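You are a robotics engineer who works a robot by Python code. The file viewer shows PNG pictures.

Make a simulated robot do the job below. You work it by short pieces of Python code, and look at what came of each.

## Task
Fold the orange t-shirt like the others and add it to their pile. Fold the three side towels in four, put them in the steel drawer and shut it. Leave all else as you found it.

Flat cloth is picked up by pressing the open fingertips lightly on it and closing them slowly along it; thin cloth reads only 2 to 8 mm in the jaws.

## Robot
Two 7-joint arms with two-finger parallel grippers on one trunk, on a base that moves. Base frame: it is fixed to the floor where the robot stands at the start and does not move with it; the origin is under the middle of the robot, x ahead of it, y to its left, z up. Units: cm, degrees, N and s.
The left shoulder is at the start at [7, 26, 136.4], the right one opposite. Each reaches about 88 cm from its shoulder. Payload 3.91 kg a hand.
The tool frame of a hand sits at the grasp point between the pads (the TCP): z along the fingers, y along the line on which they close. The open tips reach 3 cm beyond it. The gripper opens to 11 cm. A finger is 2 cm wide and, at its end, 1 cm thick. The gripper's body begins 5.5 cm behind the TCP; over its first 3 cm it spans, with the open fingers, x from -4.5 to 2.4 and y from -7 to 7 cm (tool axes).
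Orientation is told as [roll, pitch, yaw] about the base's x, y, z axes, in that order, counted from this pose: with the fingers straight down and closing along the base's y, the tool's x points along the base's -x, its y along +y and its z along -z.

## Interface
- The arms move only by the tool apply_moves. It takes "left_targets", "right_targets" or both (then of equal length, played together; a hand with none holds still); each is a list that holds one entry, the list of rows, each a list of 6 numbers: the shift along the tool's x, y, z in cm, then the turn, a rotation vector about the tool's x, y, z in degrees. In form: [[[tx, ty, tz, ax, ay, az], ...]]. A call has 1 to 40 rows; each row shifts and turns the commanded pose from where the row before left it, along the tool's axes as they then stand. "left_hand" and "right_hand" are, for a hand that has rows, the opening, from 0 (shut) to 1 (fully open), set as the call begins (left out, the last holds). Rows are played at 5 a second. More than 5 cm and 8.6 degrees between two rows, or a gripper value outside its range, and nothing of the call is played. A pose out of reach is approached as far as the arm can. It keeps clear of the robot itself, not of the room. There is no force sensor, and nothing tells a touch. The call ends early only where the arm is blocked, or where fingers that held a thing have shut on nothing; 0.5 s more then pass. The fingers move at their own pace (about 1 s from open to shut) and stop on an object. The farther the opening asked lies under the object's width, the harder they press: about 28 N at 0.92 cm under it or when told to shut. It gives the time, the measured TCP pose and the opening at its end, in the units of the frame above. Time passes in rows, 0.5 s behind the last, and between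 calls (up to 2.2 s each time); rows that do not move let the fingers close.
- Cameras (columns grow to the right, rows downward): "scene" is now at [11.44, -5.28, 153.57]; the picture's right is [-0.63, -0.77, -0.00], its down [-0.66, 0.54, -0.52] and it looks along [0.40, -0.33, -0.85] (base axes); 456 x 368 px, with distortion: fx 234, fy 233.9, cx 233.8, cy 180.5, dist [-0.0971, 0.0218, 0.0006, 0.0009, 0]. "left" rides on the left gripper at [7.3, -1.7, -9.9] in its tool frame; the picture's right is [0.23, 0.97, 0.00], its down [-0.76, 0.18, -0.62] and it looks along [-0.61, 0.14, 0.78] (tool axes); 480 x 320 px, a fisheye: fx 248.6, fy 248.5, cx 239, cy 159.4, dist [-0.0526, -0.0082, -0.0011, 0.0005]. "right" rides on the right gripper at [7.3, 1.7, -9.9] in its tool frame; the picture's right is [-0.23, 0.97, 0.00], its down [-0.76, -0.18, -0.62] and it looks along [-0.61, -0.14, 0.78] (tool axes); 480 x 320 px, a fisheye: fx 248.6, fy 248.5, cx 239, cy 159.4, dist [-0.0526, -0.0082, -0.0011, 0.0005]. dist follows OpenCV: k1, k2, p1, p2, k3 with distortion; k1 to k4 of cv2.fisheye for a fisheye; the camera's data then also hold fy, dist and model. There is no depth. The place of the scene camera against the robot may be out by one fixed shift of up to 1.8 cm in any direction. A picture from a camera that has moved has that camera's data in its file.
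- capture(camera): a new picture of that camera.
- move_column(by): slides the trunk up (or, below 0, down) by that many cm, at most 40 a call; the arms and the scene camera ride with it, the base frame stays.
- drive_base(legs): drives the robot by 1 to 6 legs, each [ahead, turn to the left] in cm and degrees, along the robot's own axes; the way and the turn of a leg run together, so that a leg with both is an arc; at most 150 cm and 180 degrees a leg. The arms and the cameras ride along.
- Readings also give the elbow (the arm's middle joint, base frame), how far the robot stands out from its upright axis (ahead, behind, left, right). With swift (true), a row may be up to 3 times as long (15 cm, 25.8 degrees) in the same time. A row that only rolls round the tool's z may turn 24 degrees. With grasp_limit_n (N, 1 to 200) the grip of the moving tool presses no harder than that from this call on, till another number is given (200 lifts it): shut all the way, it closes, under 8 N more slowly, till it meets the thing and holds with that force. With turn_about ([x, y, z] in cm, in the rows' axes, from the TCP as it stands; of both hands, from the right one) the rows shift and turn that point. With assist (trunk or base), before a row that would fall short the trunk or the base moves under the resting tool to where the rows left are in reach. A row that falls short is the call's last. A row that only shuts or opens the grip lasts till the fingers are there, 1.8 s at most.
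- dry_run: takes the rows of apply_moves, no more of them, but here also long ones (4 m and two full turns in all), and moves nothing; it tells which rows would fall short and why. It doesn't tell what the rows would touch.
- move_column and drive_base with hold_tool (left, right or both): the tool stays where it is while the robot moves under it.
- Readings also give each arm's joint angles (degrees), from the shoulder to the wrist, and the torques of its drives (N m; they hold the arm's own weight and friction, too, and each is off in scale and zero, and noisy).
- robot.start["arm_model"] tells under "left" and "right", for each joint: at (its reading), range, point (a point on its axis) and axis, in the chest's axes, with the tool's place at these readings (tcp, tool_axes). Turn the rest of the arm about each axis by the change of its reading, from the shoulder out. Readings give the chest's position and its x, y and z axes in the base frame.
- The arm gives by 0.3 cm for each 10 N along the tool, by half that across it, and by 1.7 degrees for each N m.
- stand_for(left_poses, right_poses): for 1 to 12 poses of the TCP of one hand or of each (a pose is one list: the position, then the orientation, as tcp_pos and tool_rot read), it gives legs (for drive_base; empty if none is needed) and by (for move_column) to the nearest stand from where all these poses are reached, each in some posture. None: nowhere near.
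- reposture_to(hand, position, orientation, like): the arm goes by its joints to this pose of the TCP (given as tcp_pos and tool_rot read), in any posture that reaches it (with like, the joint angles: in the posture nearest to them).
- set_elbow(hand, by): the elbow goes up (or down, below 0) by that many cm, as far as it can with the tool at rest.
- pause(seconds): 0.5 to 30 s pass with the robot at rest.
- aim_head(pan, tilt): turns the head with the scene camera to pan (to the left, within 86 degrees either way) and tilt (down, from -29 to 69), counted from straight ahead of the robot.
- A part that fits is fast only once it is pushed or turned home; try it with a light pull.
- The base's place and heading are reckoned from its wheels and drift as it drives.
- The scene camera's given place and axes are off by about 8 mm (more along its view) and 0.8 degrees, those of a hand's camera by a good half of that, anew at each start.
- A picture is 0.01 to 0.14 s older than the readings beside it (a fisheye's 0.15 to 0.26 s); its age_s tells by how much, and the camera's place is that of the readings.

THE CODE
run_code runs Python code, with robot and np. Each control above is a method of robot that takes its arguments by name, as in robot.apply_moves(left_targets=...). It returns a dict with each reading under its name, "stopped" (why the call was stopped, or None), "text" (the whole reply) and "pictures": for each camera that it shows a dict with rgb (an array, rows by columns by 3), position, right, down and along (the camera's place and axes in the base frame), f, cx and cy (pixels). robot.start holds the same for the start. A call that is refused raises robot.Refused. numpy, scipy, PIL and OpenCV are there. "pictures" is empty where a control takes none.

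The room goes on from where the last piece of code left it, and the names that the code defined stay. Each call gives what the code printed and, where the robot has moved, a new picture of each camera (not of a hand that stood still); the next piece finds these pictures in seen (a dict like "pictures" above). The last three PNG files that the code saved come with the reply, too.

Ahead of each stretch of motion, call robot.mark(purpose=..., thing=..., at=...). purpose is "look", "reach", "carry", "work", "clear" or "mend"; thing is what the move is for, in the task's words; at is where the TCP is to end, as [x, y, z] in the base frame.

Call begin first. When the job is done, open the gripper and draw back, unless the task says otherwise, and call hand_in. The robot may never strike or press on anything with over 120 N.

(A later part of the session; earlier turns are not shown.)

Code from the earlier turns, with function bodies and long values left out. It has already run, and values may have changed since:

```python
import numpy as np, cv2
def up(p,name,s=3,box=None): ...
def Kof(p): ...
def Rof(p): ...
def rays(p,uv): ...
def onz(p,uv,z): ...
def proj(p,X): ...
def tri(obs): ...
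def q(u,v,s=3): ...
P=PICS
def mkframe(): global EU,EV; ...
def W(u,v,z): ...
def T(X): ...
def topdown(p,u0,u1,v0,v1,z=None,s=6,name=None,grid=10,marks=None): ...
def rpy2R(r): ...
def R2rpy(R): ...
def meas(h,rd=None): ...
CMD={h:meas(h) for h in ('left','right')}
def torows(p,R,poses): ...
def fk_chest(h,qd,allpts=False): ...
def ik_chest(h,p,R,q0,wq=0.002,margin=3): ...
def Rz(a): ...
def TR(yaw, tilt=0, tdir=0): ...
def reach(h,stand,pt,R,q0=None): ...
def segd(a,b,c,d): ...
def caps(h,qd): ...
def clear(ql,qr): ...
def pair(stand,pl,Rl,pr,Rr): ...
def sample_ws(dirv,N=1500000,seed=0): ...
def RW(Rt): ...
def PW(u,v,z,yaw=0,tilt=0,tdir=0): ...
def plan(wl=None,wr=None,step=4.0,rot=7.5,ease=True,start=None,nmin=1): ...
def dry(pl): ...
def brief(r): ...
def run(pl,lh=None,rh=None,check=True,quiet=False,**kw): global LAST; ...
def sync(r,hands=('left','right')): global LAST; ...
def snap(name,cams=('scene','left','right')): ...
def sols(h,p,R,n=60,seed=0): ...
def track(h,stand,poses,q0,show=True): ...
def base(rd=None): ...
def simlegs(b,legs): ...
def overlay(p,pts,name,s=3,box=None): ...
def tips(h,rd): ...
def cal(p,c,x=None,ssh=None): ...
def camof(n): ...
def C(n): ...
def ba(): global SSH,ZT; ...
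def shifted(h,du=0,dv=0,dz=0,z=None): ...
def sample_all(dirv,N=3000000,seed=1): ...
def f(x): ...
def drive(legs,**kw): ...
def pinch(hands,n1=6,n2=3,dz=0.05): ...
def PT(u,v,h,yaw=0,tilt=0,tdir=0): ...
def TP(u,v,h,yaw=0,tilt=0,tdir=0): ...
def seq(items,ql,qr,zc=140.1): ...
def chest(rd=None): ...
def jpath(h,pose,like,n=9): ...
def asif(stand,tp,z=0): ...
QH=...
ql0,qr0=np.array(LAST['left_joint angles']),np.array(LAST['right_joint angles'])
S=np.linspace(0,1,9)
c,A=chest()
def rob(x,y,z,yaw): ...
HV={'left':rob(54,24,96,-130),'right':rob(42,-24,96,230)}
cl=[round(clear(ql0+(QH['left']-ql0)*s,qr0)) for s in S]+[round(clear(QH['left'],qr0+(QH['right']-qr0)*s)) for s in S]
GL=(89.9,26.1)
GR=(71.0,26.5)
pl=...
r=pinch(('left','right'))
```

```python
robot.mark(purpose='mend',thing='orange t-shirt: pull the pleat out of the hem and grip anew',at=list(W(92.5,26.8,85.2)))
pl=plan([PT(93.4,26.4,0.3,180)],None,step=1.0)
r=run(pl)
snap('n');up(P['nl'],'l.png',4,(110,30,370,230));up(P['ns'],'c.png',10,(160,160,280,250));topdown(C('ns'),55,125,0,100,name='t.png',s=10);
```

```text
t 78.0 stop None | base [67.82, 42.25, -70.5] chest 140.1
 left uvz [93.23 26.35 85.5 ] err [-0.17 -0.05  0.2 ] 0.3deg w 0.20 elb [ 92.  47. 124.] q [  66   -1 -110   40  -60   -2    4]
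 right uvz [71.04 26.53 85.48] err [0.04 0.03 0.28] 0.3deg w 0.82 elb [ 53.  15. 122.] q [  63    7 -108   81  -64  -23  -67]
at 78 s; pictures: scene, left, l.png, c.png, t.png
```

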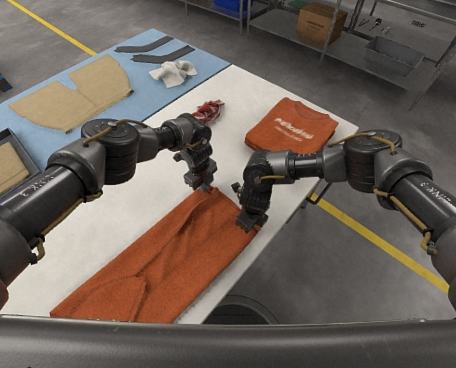

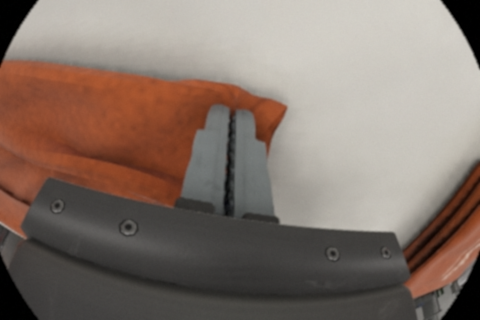

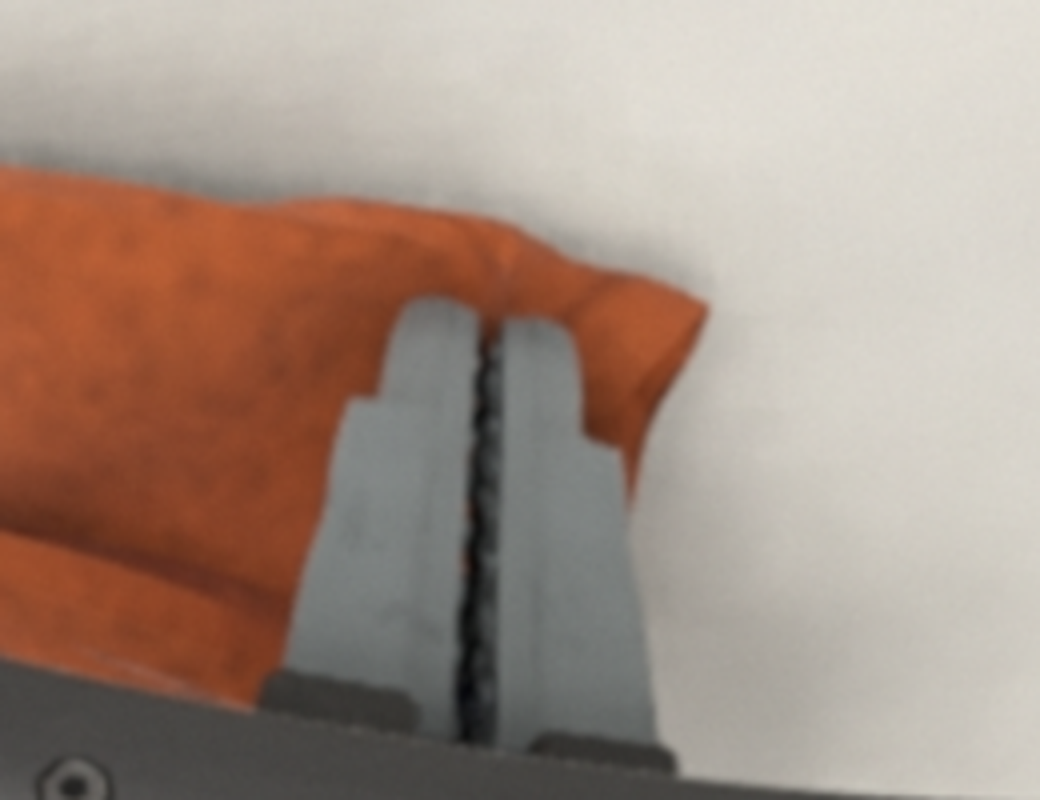

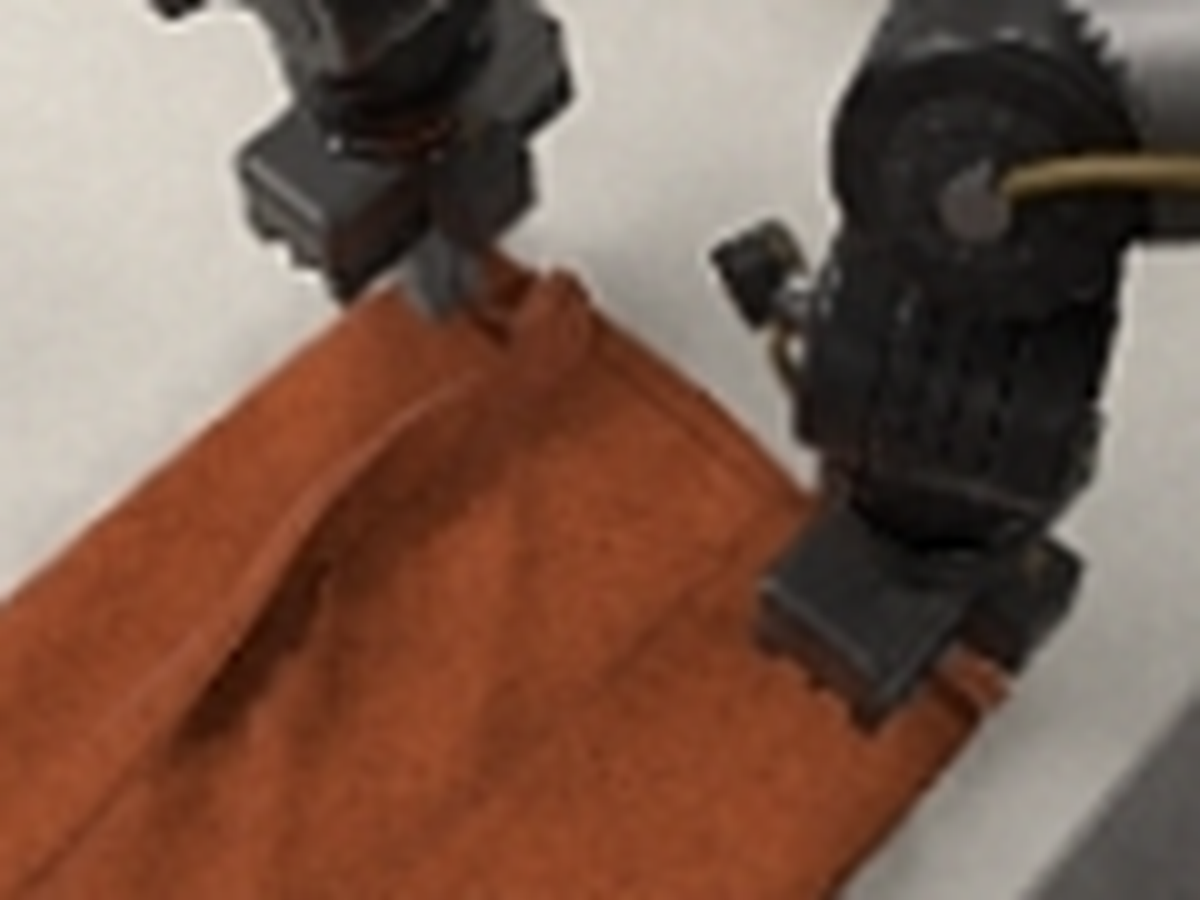

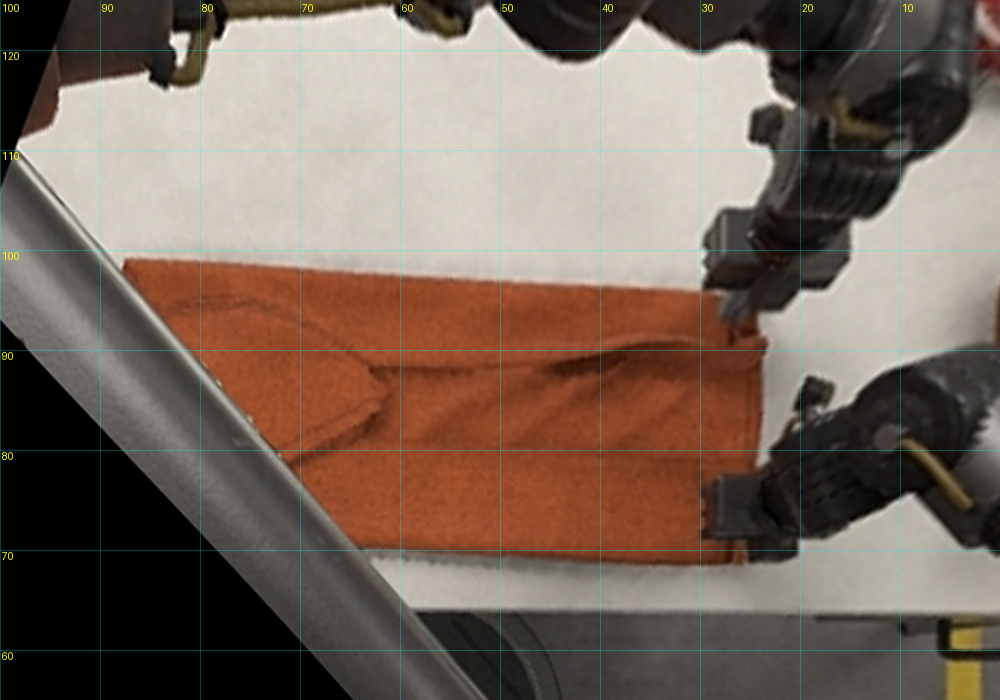

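```python
pl=plan([PT(93.2,26.4,0.9,180),PT(92.6,26.8,1.5,180)],None,step=1.0)
pl['left']=[CMD['left']]+pl['left']
r=run(pl,lh=4.4)
snap('o',('left','scene'));up(P['ol'],'l.png',4,(110,30,370,230));topdown(C('ol'),84,102,16,40,name='t.png',s=36,grid=2,z=82.5);
```

```text
t 79.4 stop None | base [67.82, 42.24, -70.5] chest 140.1
 left uvz [92.55 26.8  86.57] err [-0.05  0.    0.07] 0.5deg w 4.42 elb [ 94.  47. 124.] q [  67    1 -108   47  -61   -5    8]
 right uvz [71.05 26.52 85.48] err [0.05 0.02 0.28] 0.2deg w 0.82 elb [ 53.  15. 122.] q [  63    7 -108   81  -64  -23  -67]
at 79 s; pictures: scene, left, l.png, t.png
```

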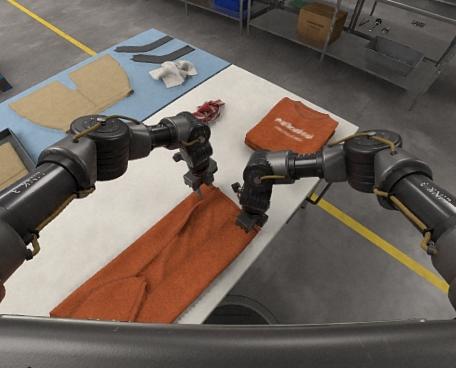

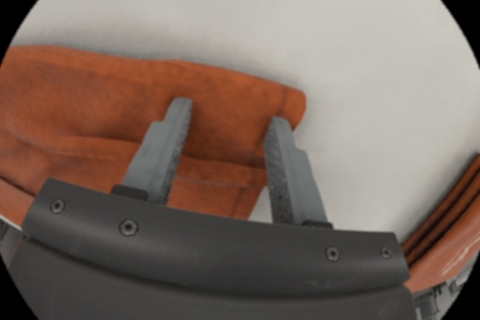

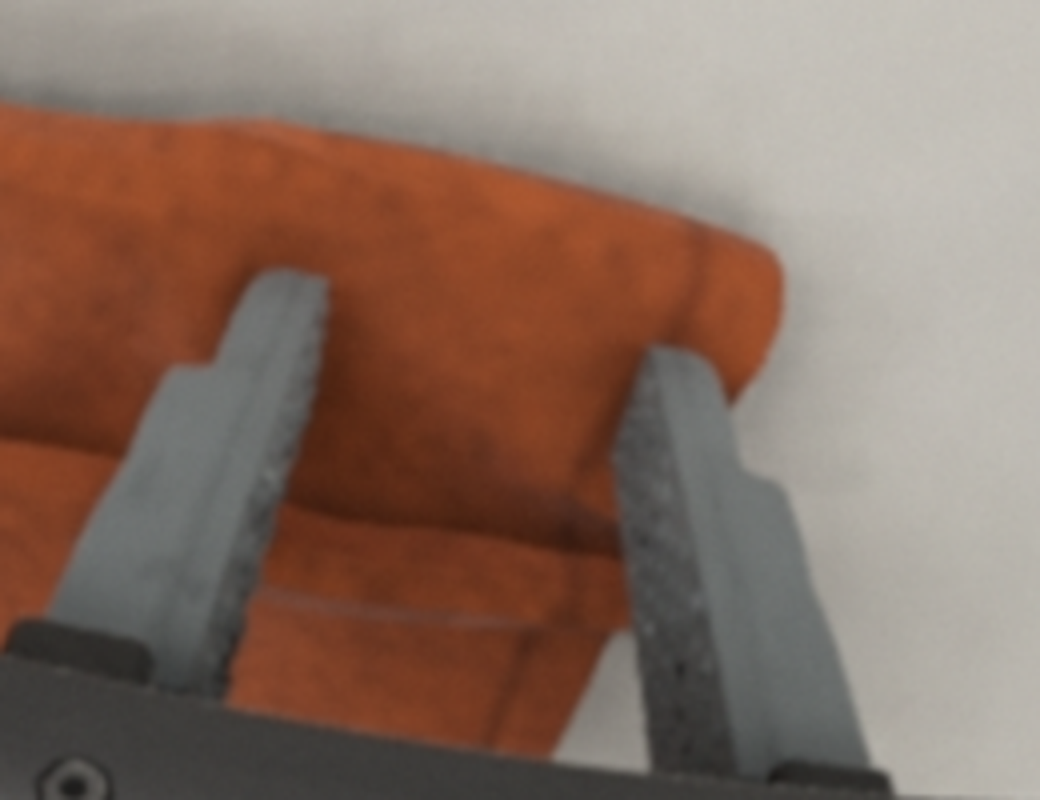

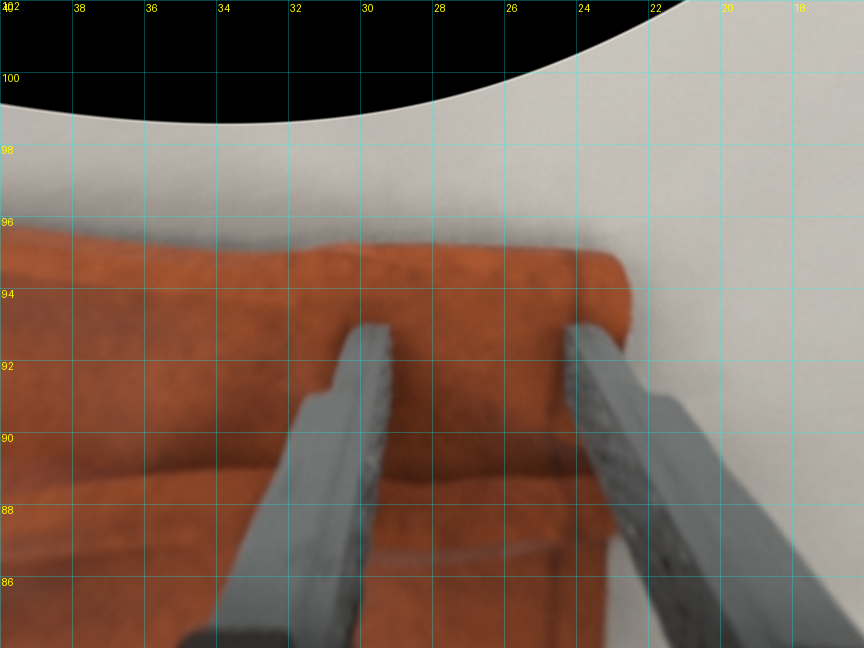

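```python
GL=(92.0,26.5)
r=run(plan([PT(*GL,0.12,180)],None,step=0.8))
r=pinch(('left',))
snap('o');up(P['ol'],'l.png',4,(110,30,370,230));topdown(C('os'),55,125,0,100,name='t.png',s=10);
```

```text
t 80.5 stop None | base [67.82, 42.24, -70.5] chest 140.1
 left uvz [92.03 26.54 85.49] err [0.03 0.04 0.37] 0.5deg w 4.42 elb [ 92.  47. 124.] q [  66   -1 -108   43  -60   -4    6]
 right uvz [71.05 26.54 85.49] err [0.05 0.04 0.29] 0.3deg w 0.82 elb [ 53.  15. 122.] q [  63    7 -108   81  -64  -23  -67]
t 84.3 stop None | base [67.82, 42.24, -70.5] chest 140.1
 left uvz [91.96 26.44 85.51] err [-0.04 -0.06  0.39] 0.3deg w 1.53 elb [ 92.  47. 124.] q [  66   -1 -108   42  -60   -4    6]
 right uvz [71.04 26.54 85.48] err [0.04 0.04 0.28] 0.4deg w 0.82 elb [ 53.  15. 122.] q [  63    7 -108   81  -64  -23  -67]
t 85.4 stop None | base [67.82, 42.25, -70.5] chest 140.1
 left uvz [91.99 26.45 85.53] err [-0.01 -0.05  0.36] 0.3deg w 0.78 elb [ 92.  47. 124.] q [  66   -1 -108   42  -60   -4    6]
 right uvz [71.05 26.54 85.48] err [0.05 0.04 0.28] 0.3deg w 0.82 elb [ 53.  15. 122.] q [  63    7 -108   81  -64  -23  -67]
at 85 s; pictures: scene, left, l.png, t.png
```

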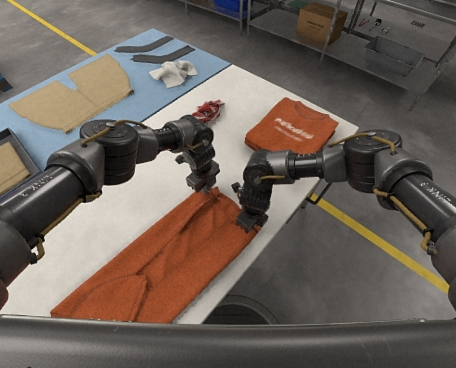

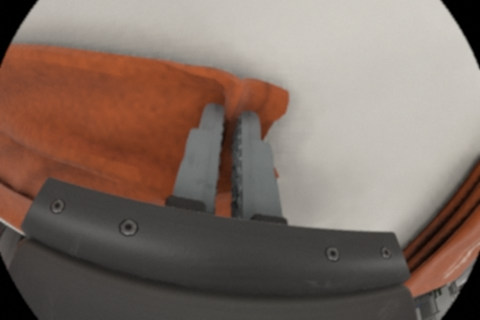

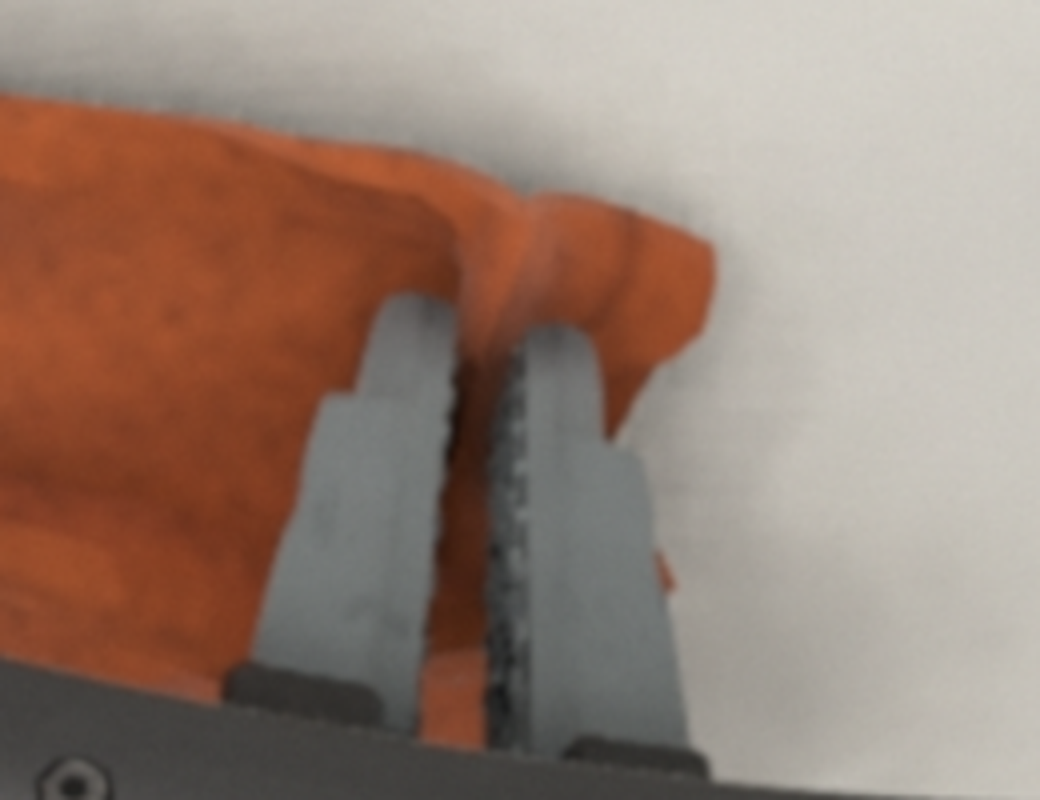

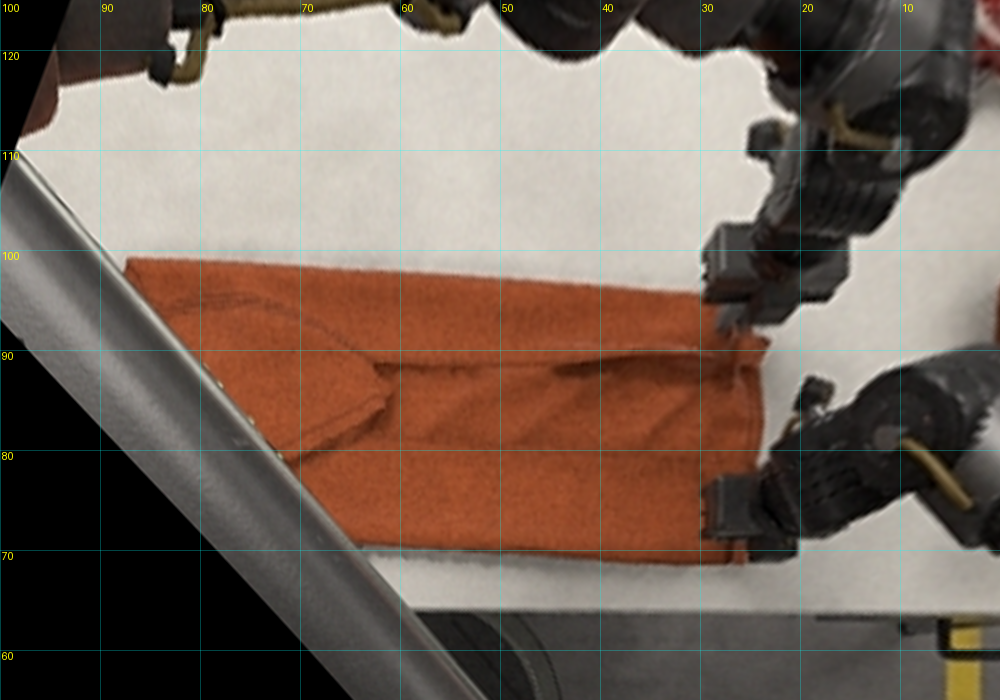

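```python
def hp(s,h,tl,dl,tr,dr_):
    return (TP(92+3.6*s,26.5+(82.2-26.5)*s,h,180-3*s,tl,dl),TP(71+3.4*s,26.5+(85.4-26.5)*s,h,180-3*s,tr,dr_))
b0=base();LEG1=[[-12,28]];LEG2=[[0,27]]
b1=simlegs(b0,LEG1)[-1];b2=simlegs(b1,LEG2)[-1];print(b0,b1,b2)
SEG1=[hp(.06,4.5,0,-70,0,70),hp(.18,11.5,5,-70,8,70),hp(.31,18.5,18,-70,20,70)]
SEG2=[hp(.42,24,18,-70,20,70),hp(.52,26.5,18,-70,22,70),hp(.62,23.5,22,-70,26,75),hp(.72,18,27,-70,30,80)]
SEG3=[hp(.85,10,12,-70,26,80),hp(.95,4.5,3,-70,25,88),hp(1,2.2,0,-70,24,90)]
items=[(b0,x) for x in SEG1]+[(b,SEG1[-1]) for b in simlegs(b0,LEG1)[4::5]]+[(b1,x) for x in SEG2]+[(b,SEG2[-1]) for b in simlegs(b1,LEG2)[4::5]]+[(b2,x) for x in SEG3]
def dryitems(items):
    pl={'left':[asif(b,x[0]) for b,x in items],'right':[asif(b,x[1]) for b,x in items]}
    return dry(pl)
print(len(items),dryitems(items))
```

```text
[ 48.4   63.58 -49.7 ] [ 38.75  70.51 -21.7 ] [38.75 70.51  5.3 ]
18 every row is in reach
at 85 s; pictures: scene
```

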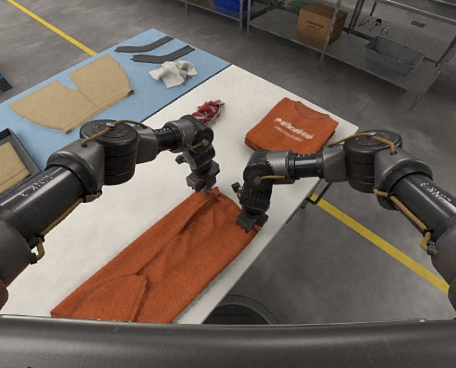

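```python
def B(tp): return (W(*tp[0]),RW(tp[1]))
def go2(seg,**kw): 
    pk={k:kw.pop(k) for k in ('step','rot') if k in kw}
    return run(plan([B(x[0]) for x in seg],[B(x[1]) for x in seg],**pk),**kw)
robot.mark(purpose='work',thing='orange t-shirt: fold in half, hem to neck',at=list(W(85,84,87)))
r=go2(SEG1,step=2.5)
assert r['left_width']>0.4 and r['right_width']>0.4
snap('p0')
r=drive(LEG1,hold_tool='both')
snap('p');up(P['p0s'],'a.png');up(P['ps'],'b.png')
```

```text
t 88.3 stop None | base [67.82, 42.24, -70.5] chest 140.1
 left uvz [ 92.81  44.72 103.34] err [ 0.01  0.08 -0.01] 0.1deg w 0.75 elb [109.  66. 133.] q [  79   39 -102  128  -72  -35   43]
 right uvz [ 71.71  43.88 103.33] err [0.01 0.09 0.01] 0.3deg w 0.61 elb [ 58.  14. 130.] q [ 75   2 -99 116 -68 -15 -29]
t 93.1 stop None | base [61.12, 51.87, -42.1] chest 140.0
 left uvz [ 92.77  44.86 103.3 ] err [0. 0. 0.] 0.0deg w 0.75 elb [ 88.  75. 134.] q [ 81  -1 -99  66 -61 -10  -4]
 right uvz [ 71.75  44.01 103.2 ] err [0. 0. 0.] 0.0deg w 0.48 elb [ 59.  15. 132.] q [ 76  34 -97 121 -63 -15 -30]
base [ 38.72  70.19 -21.3 ]
at 93 s; pictures: scene, right, left, a.png, b.png
```

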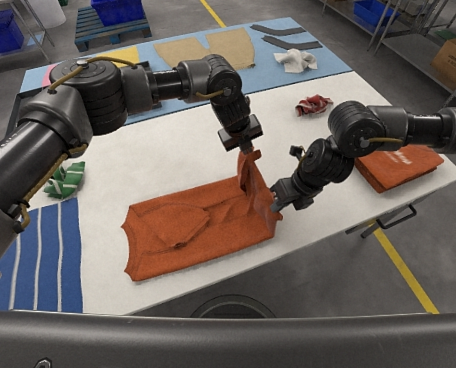

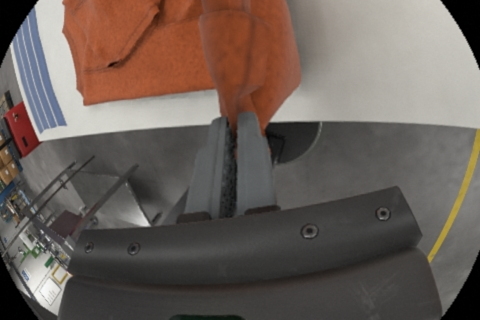

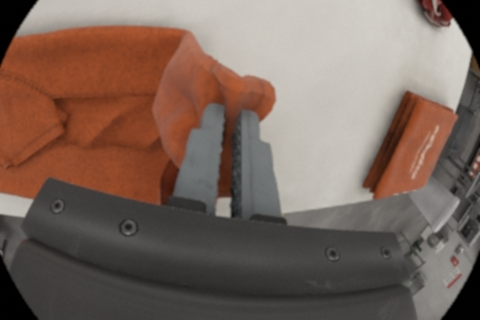

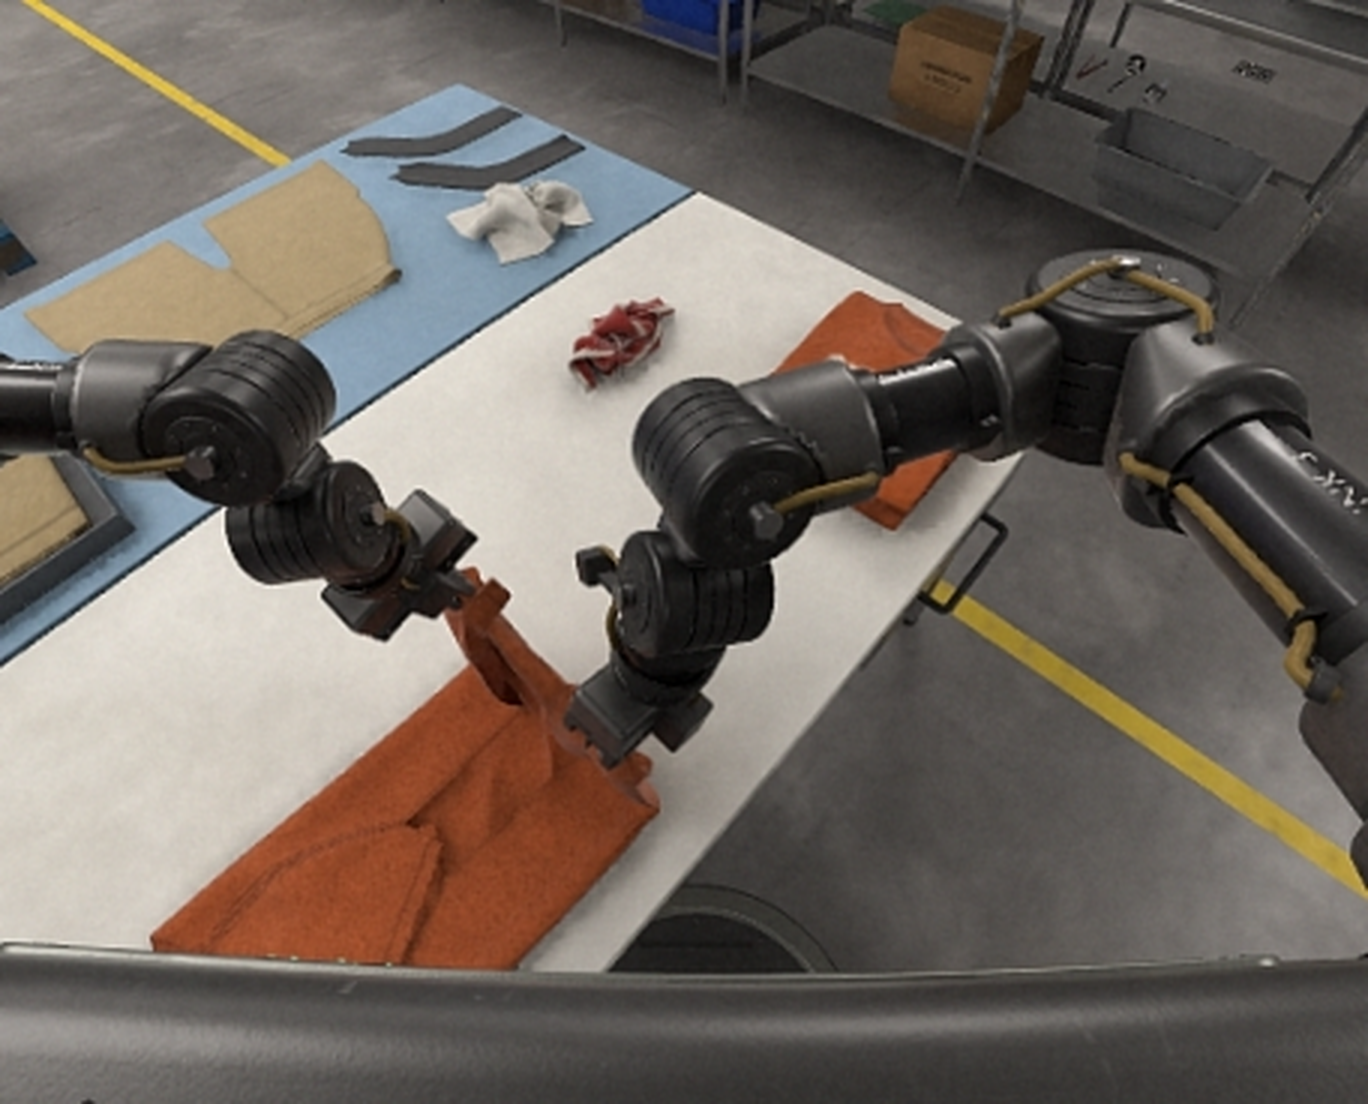

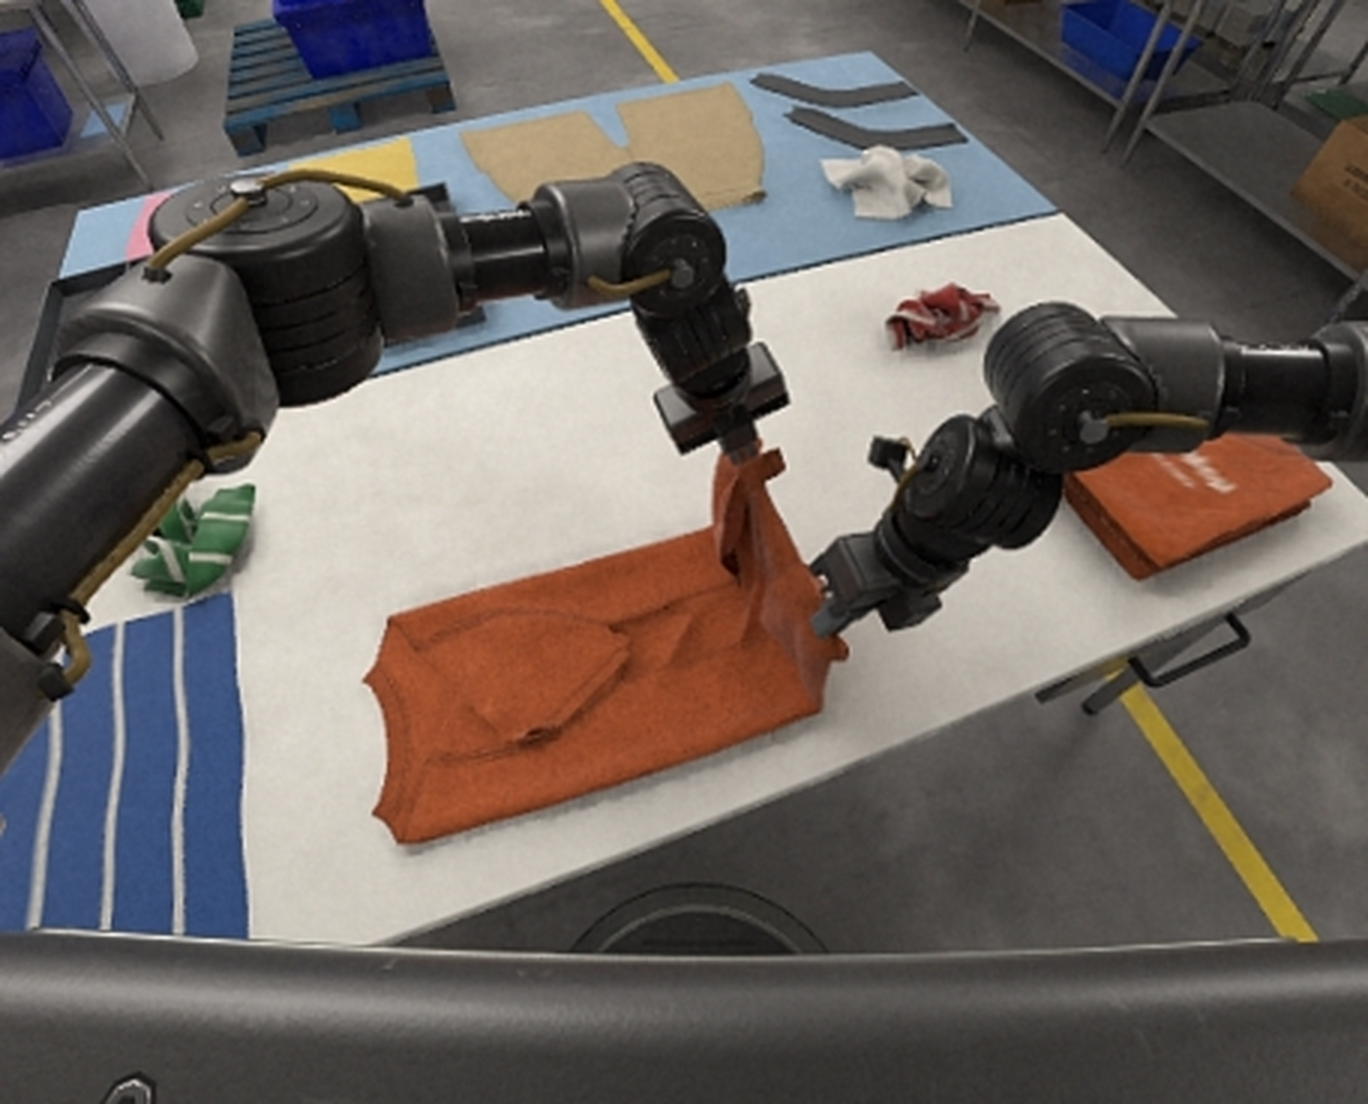

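```python
up(P['p0r'],'a.png',4,(110,0,370,200));up(P['pr'],'b.png',4,(110,0,370,200));up(P['ps'],'c.png',10,(200,135,310,255))
```

```text
at 93 s; pictures: a.png, b.png, c.png
```

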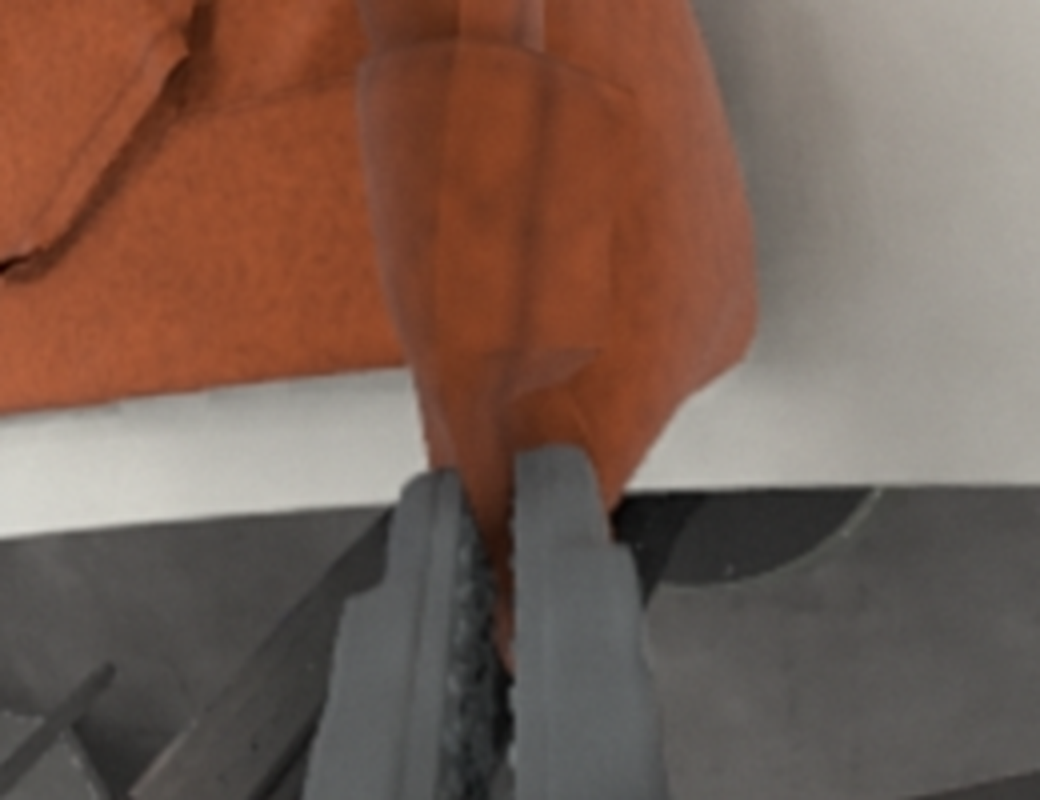

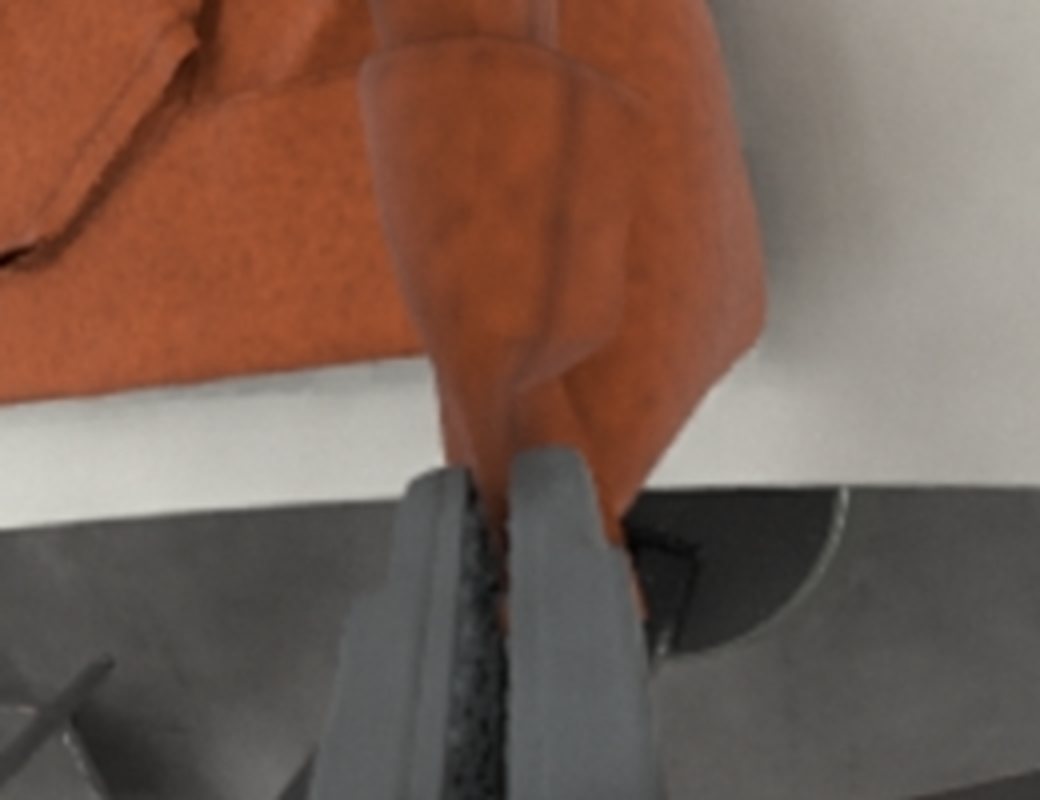

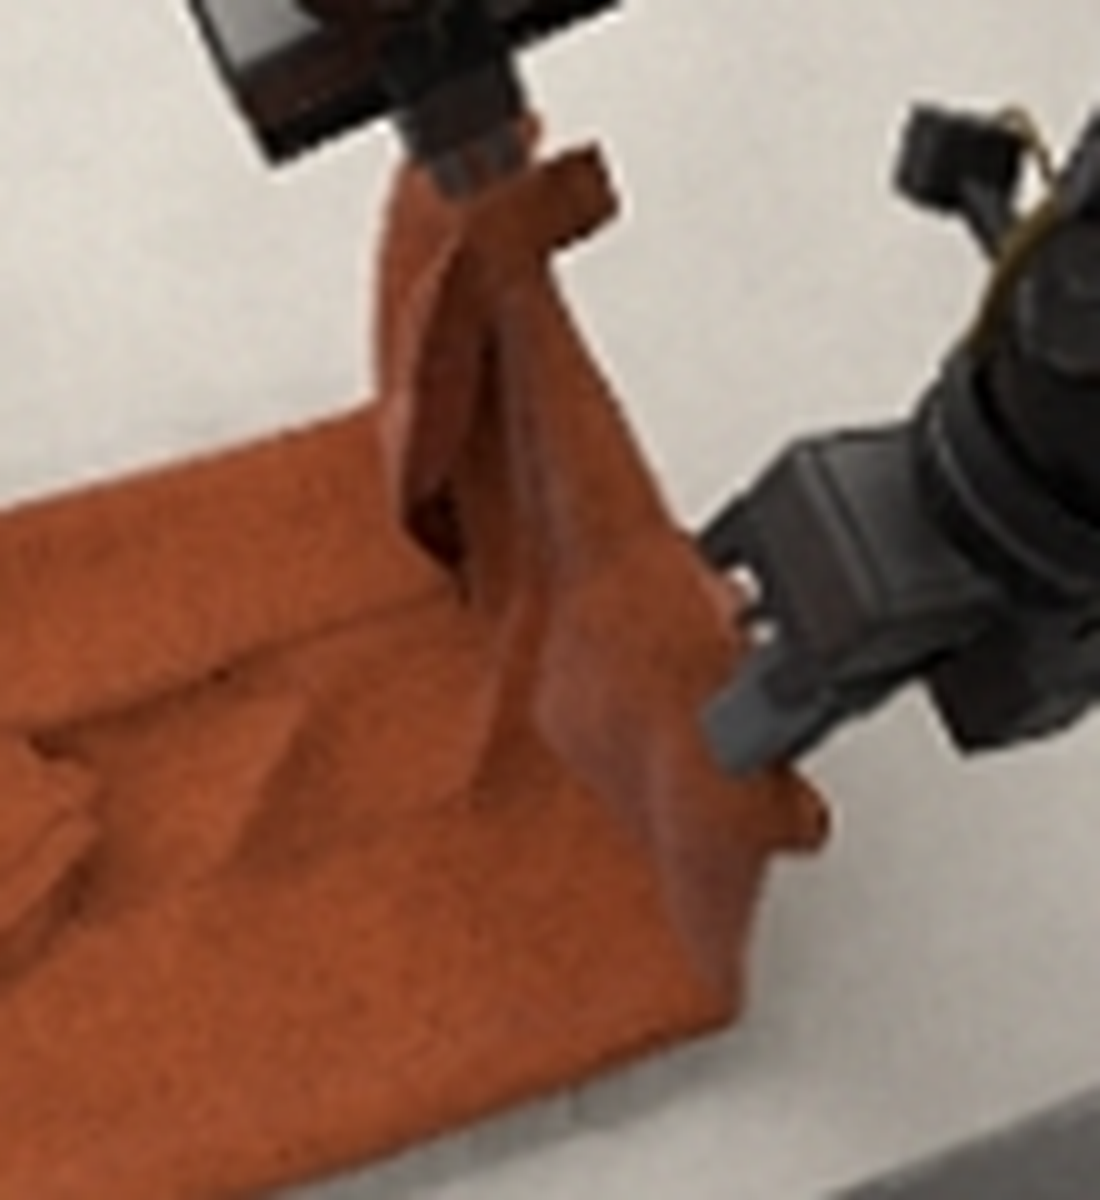

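```python
r=go2(SEG2,step=2.8)
assert r['left_width']>0.2 and r['right_width']>0.2
r=drive(LEG2,hold_tool='both')
snap('q');up(P['qs'],'a.png');topdown(C('qs'),55,125,30,110,name='t.png',s=12);
```

```text
t 98.8 stop None | base [61.12, 51.87, -42.2] chest 140.0
 left uvz [ 94.2   67.94 102.7 ] err [0.08 0.06 0.03] 0.3deg w 0.71 elb [ 90. 102. 132.] q [ 74  41 -95 108 -51 -22 -14]
 right uvz [ 73.23  67.6  102.67] err [0.04 0.17 0.07] 0.3deg w 0.48 elb [ 69.  31. 126.] q [ 70   4 -96 110 -58 -22 -14]
t 103.5 stop None | base [61.2, 51.98, -15.0] chest 140.1
 left uvz [ 94.18  68.03 102.73] err [0. 0. 0.] 0.0deg w 0.71 elb [ 80. 100. 131.] q [ 77   3 -96  76 -53  -8 -30]
 right uvz [ 73.3   67.66 102.66] err [0. 0. 0.] 0.0deg w 0.48 elb [ 81.  33. 126.] q [ 67  30 -98 132 -56 -38   3]
base [38.75 70.32  5.8 ]
at 104 s; pictures: scene, right, left, a.png, t.png
```

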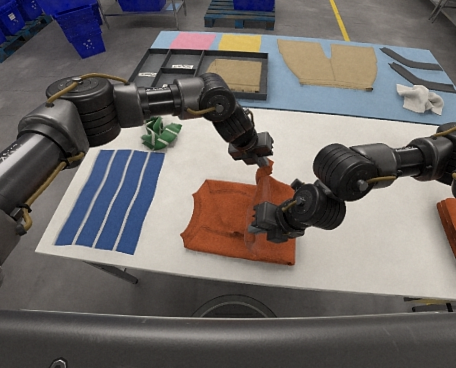

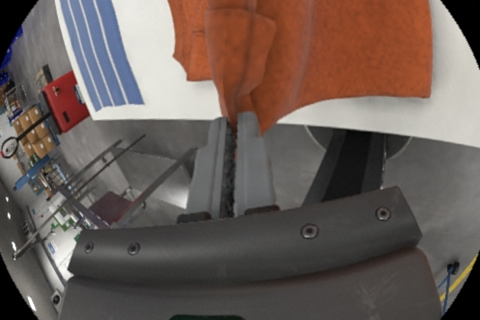

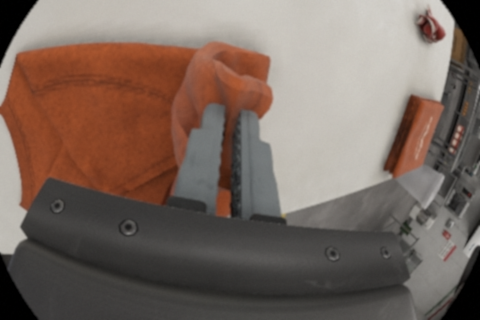

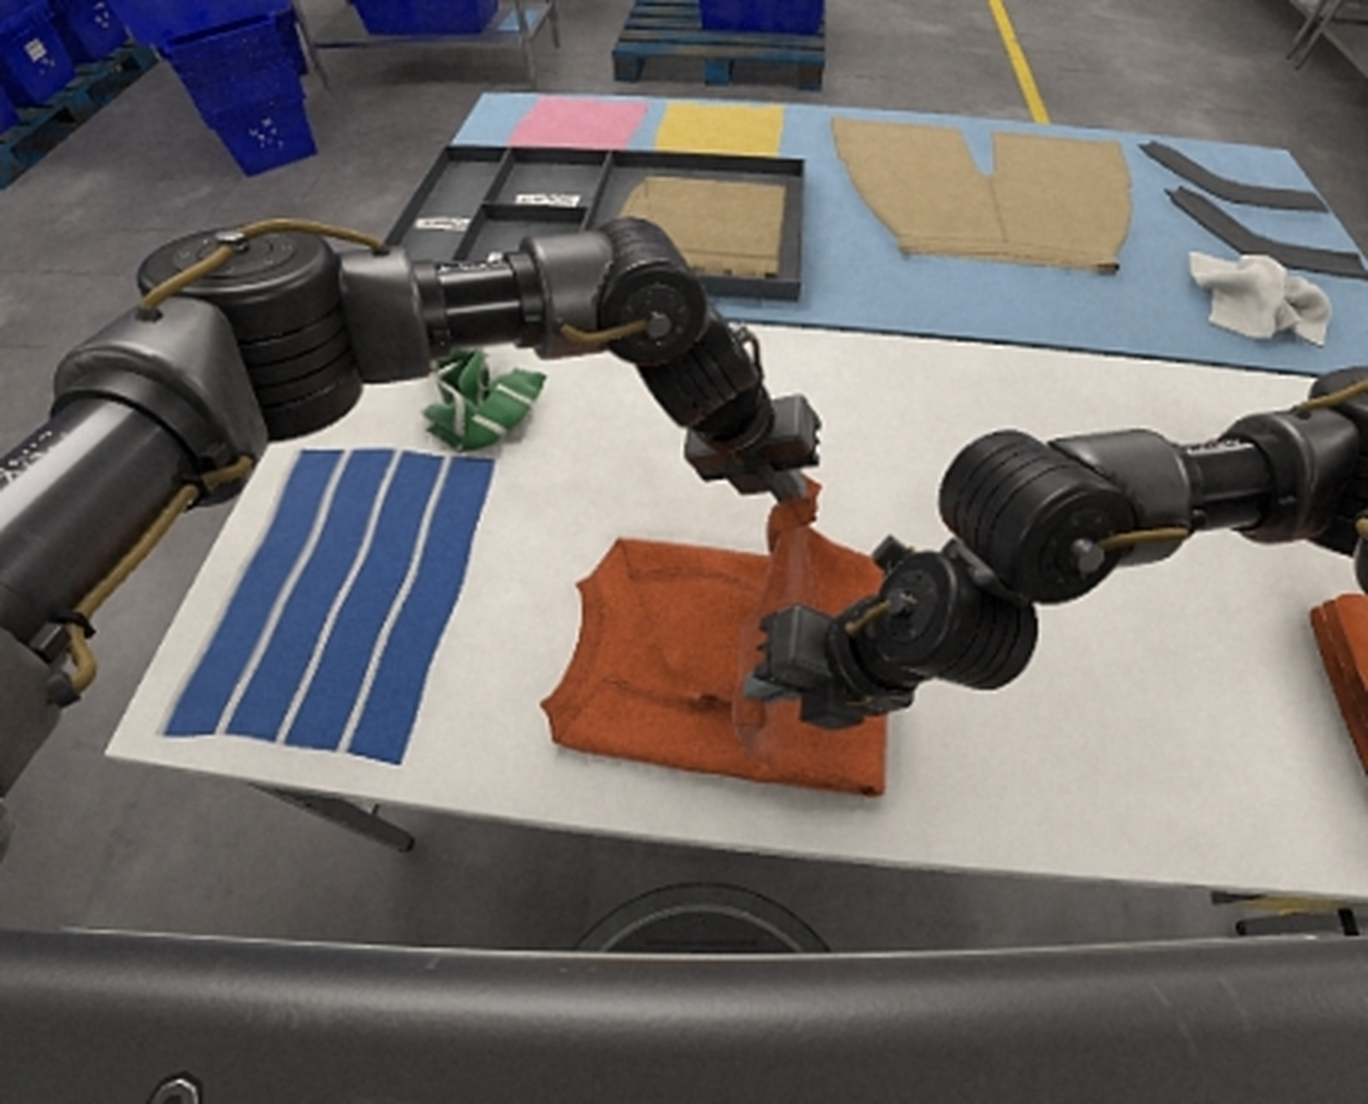

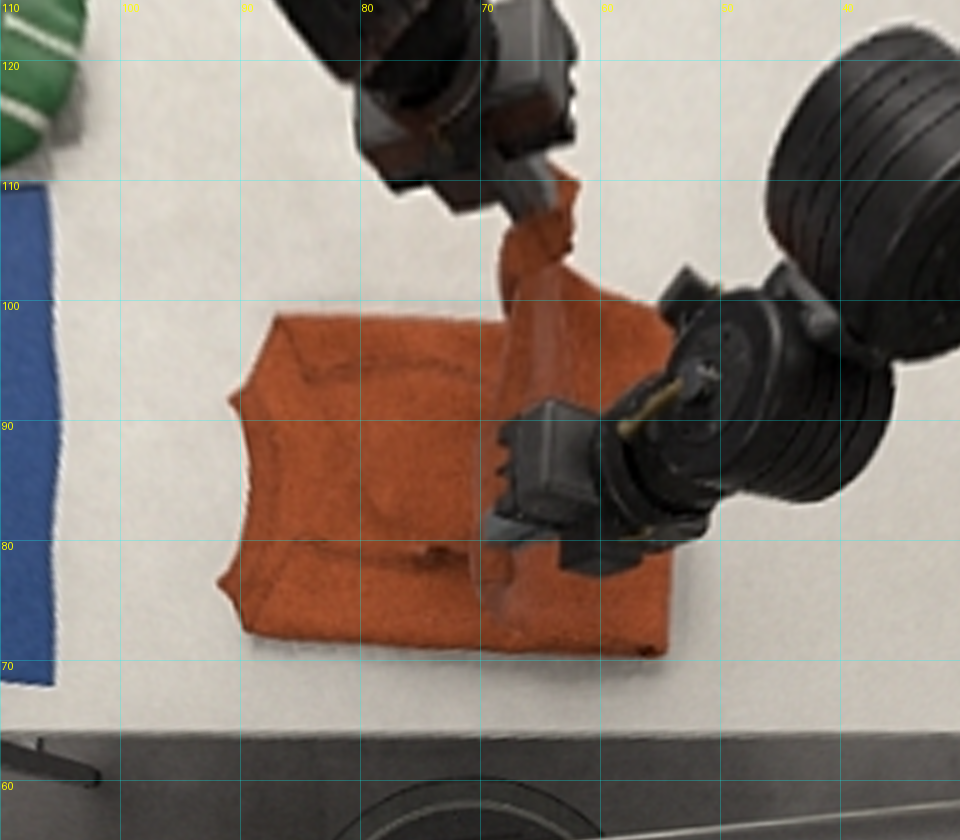

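```python
r=go2(SEG3,step=2.5)
snap('r');up(P['rs'],'a.png');topdown(C('rs'),55,125,30,110,name='t.png',s=12,z=83);
```

```text
t 106.5 stop None | base [61.2, 51.98, -15.0] chest 140.1
 left uvz [95.58 82.14 87.28] err [-0.02 -0.06  0.08] 0.1deg w 0.68 elb [ 78.  92. 125.] q [  69   -8 -117   35  -60    6  -49]
 right uvz [74.39 84.14 87.03] err [-0.01 -0.04  0.09] 0.3deg w 0.48 elb [ 78.  50. 117.] q [  53    2 -101   84  -45  -30  -16]
at 106 s; pictures: scene, right, left, a.png, t.png
```

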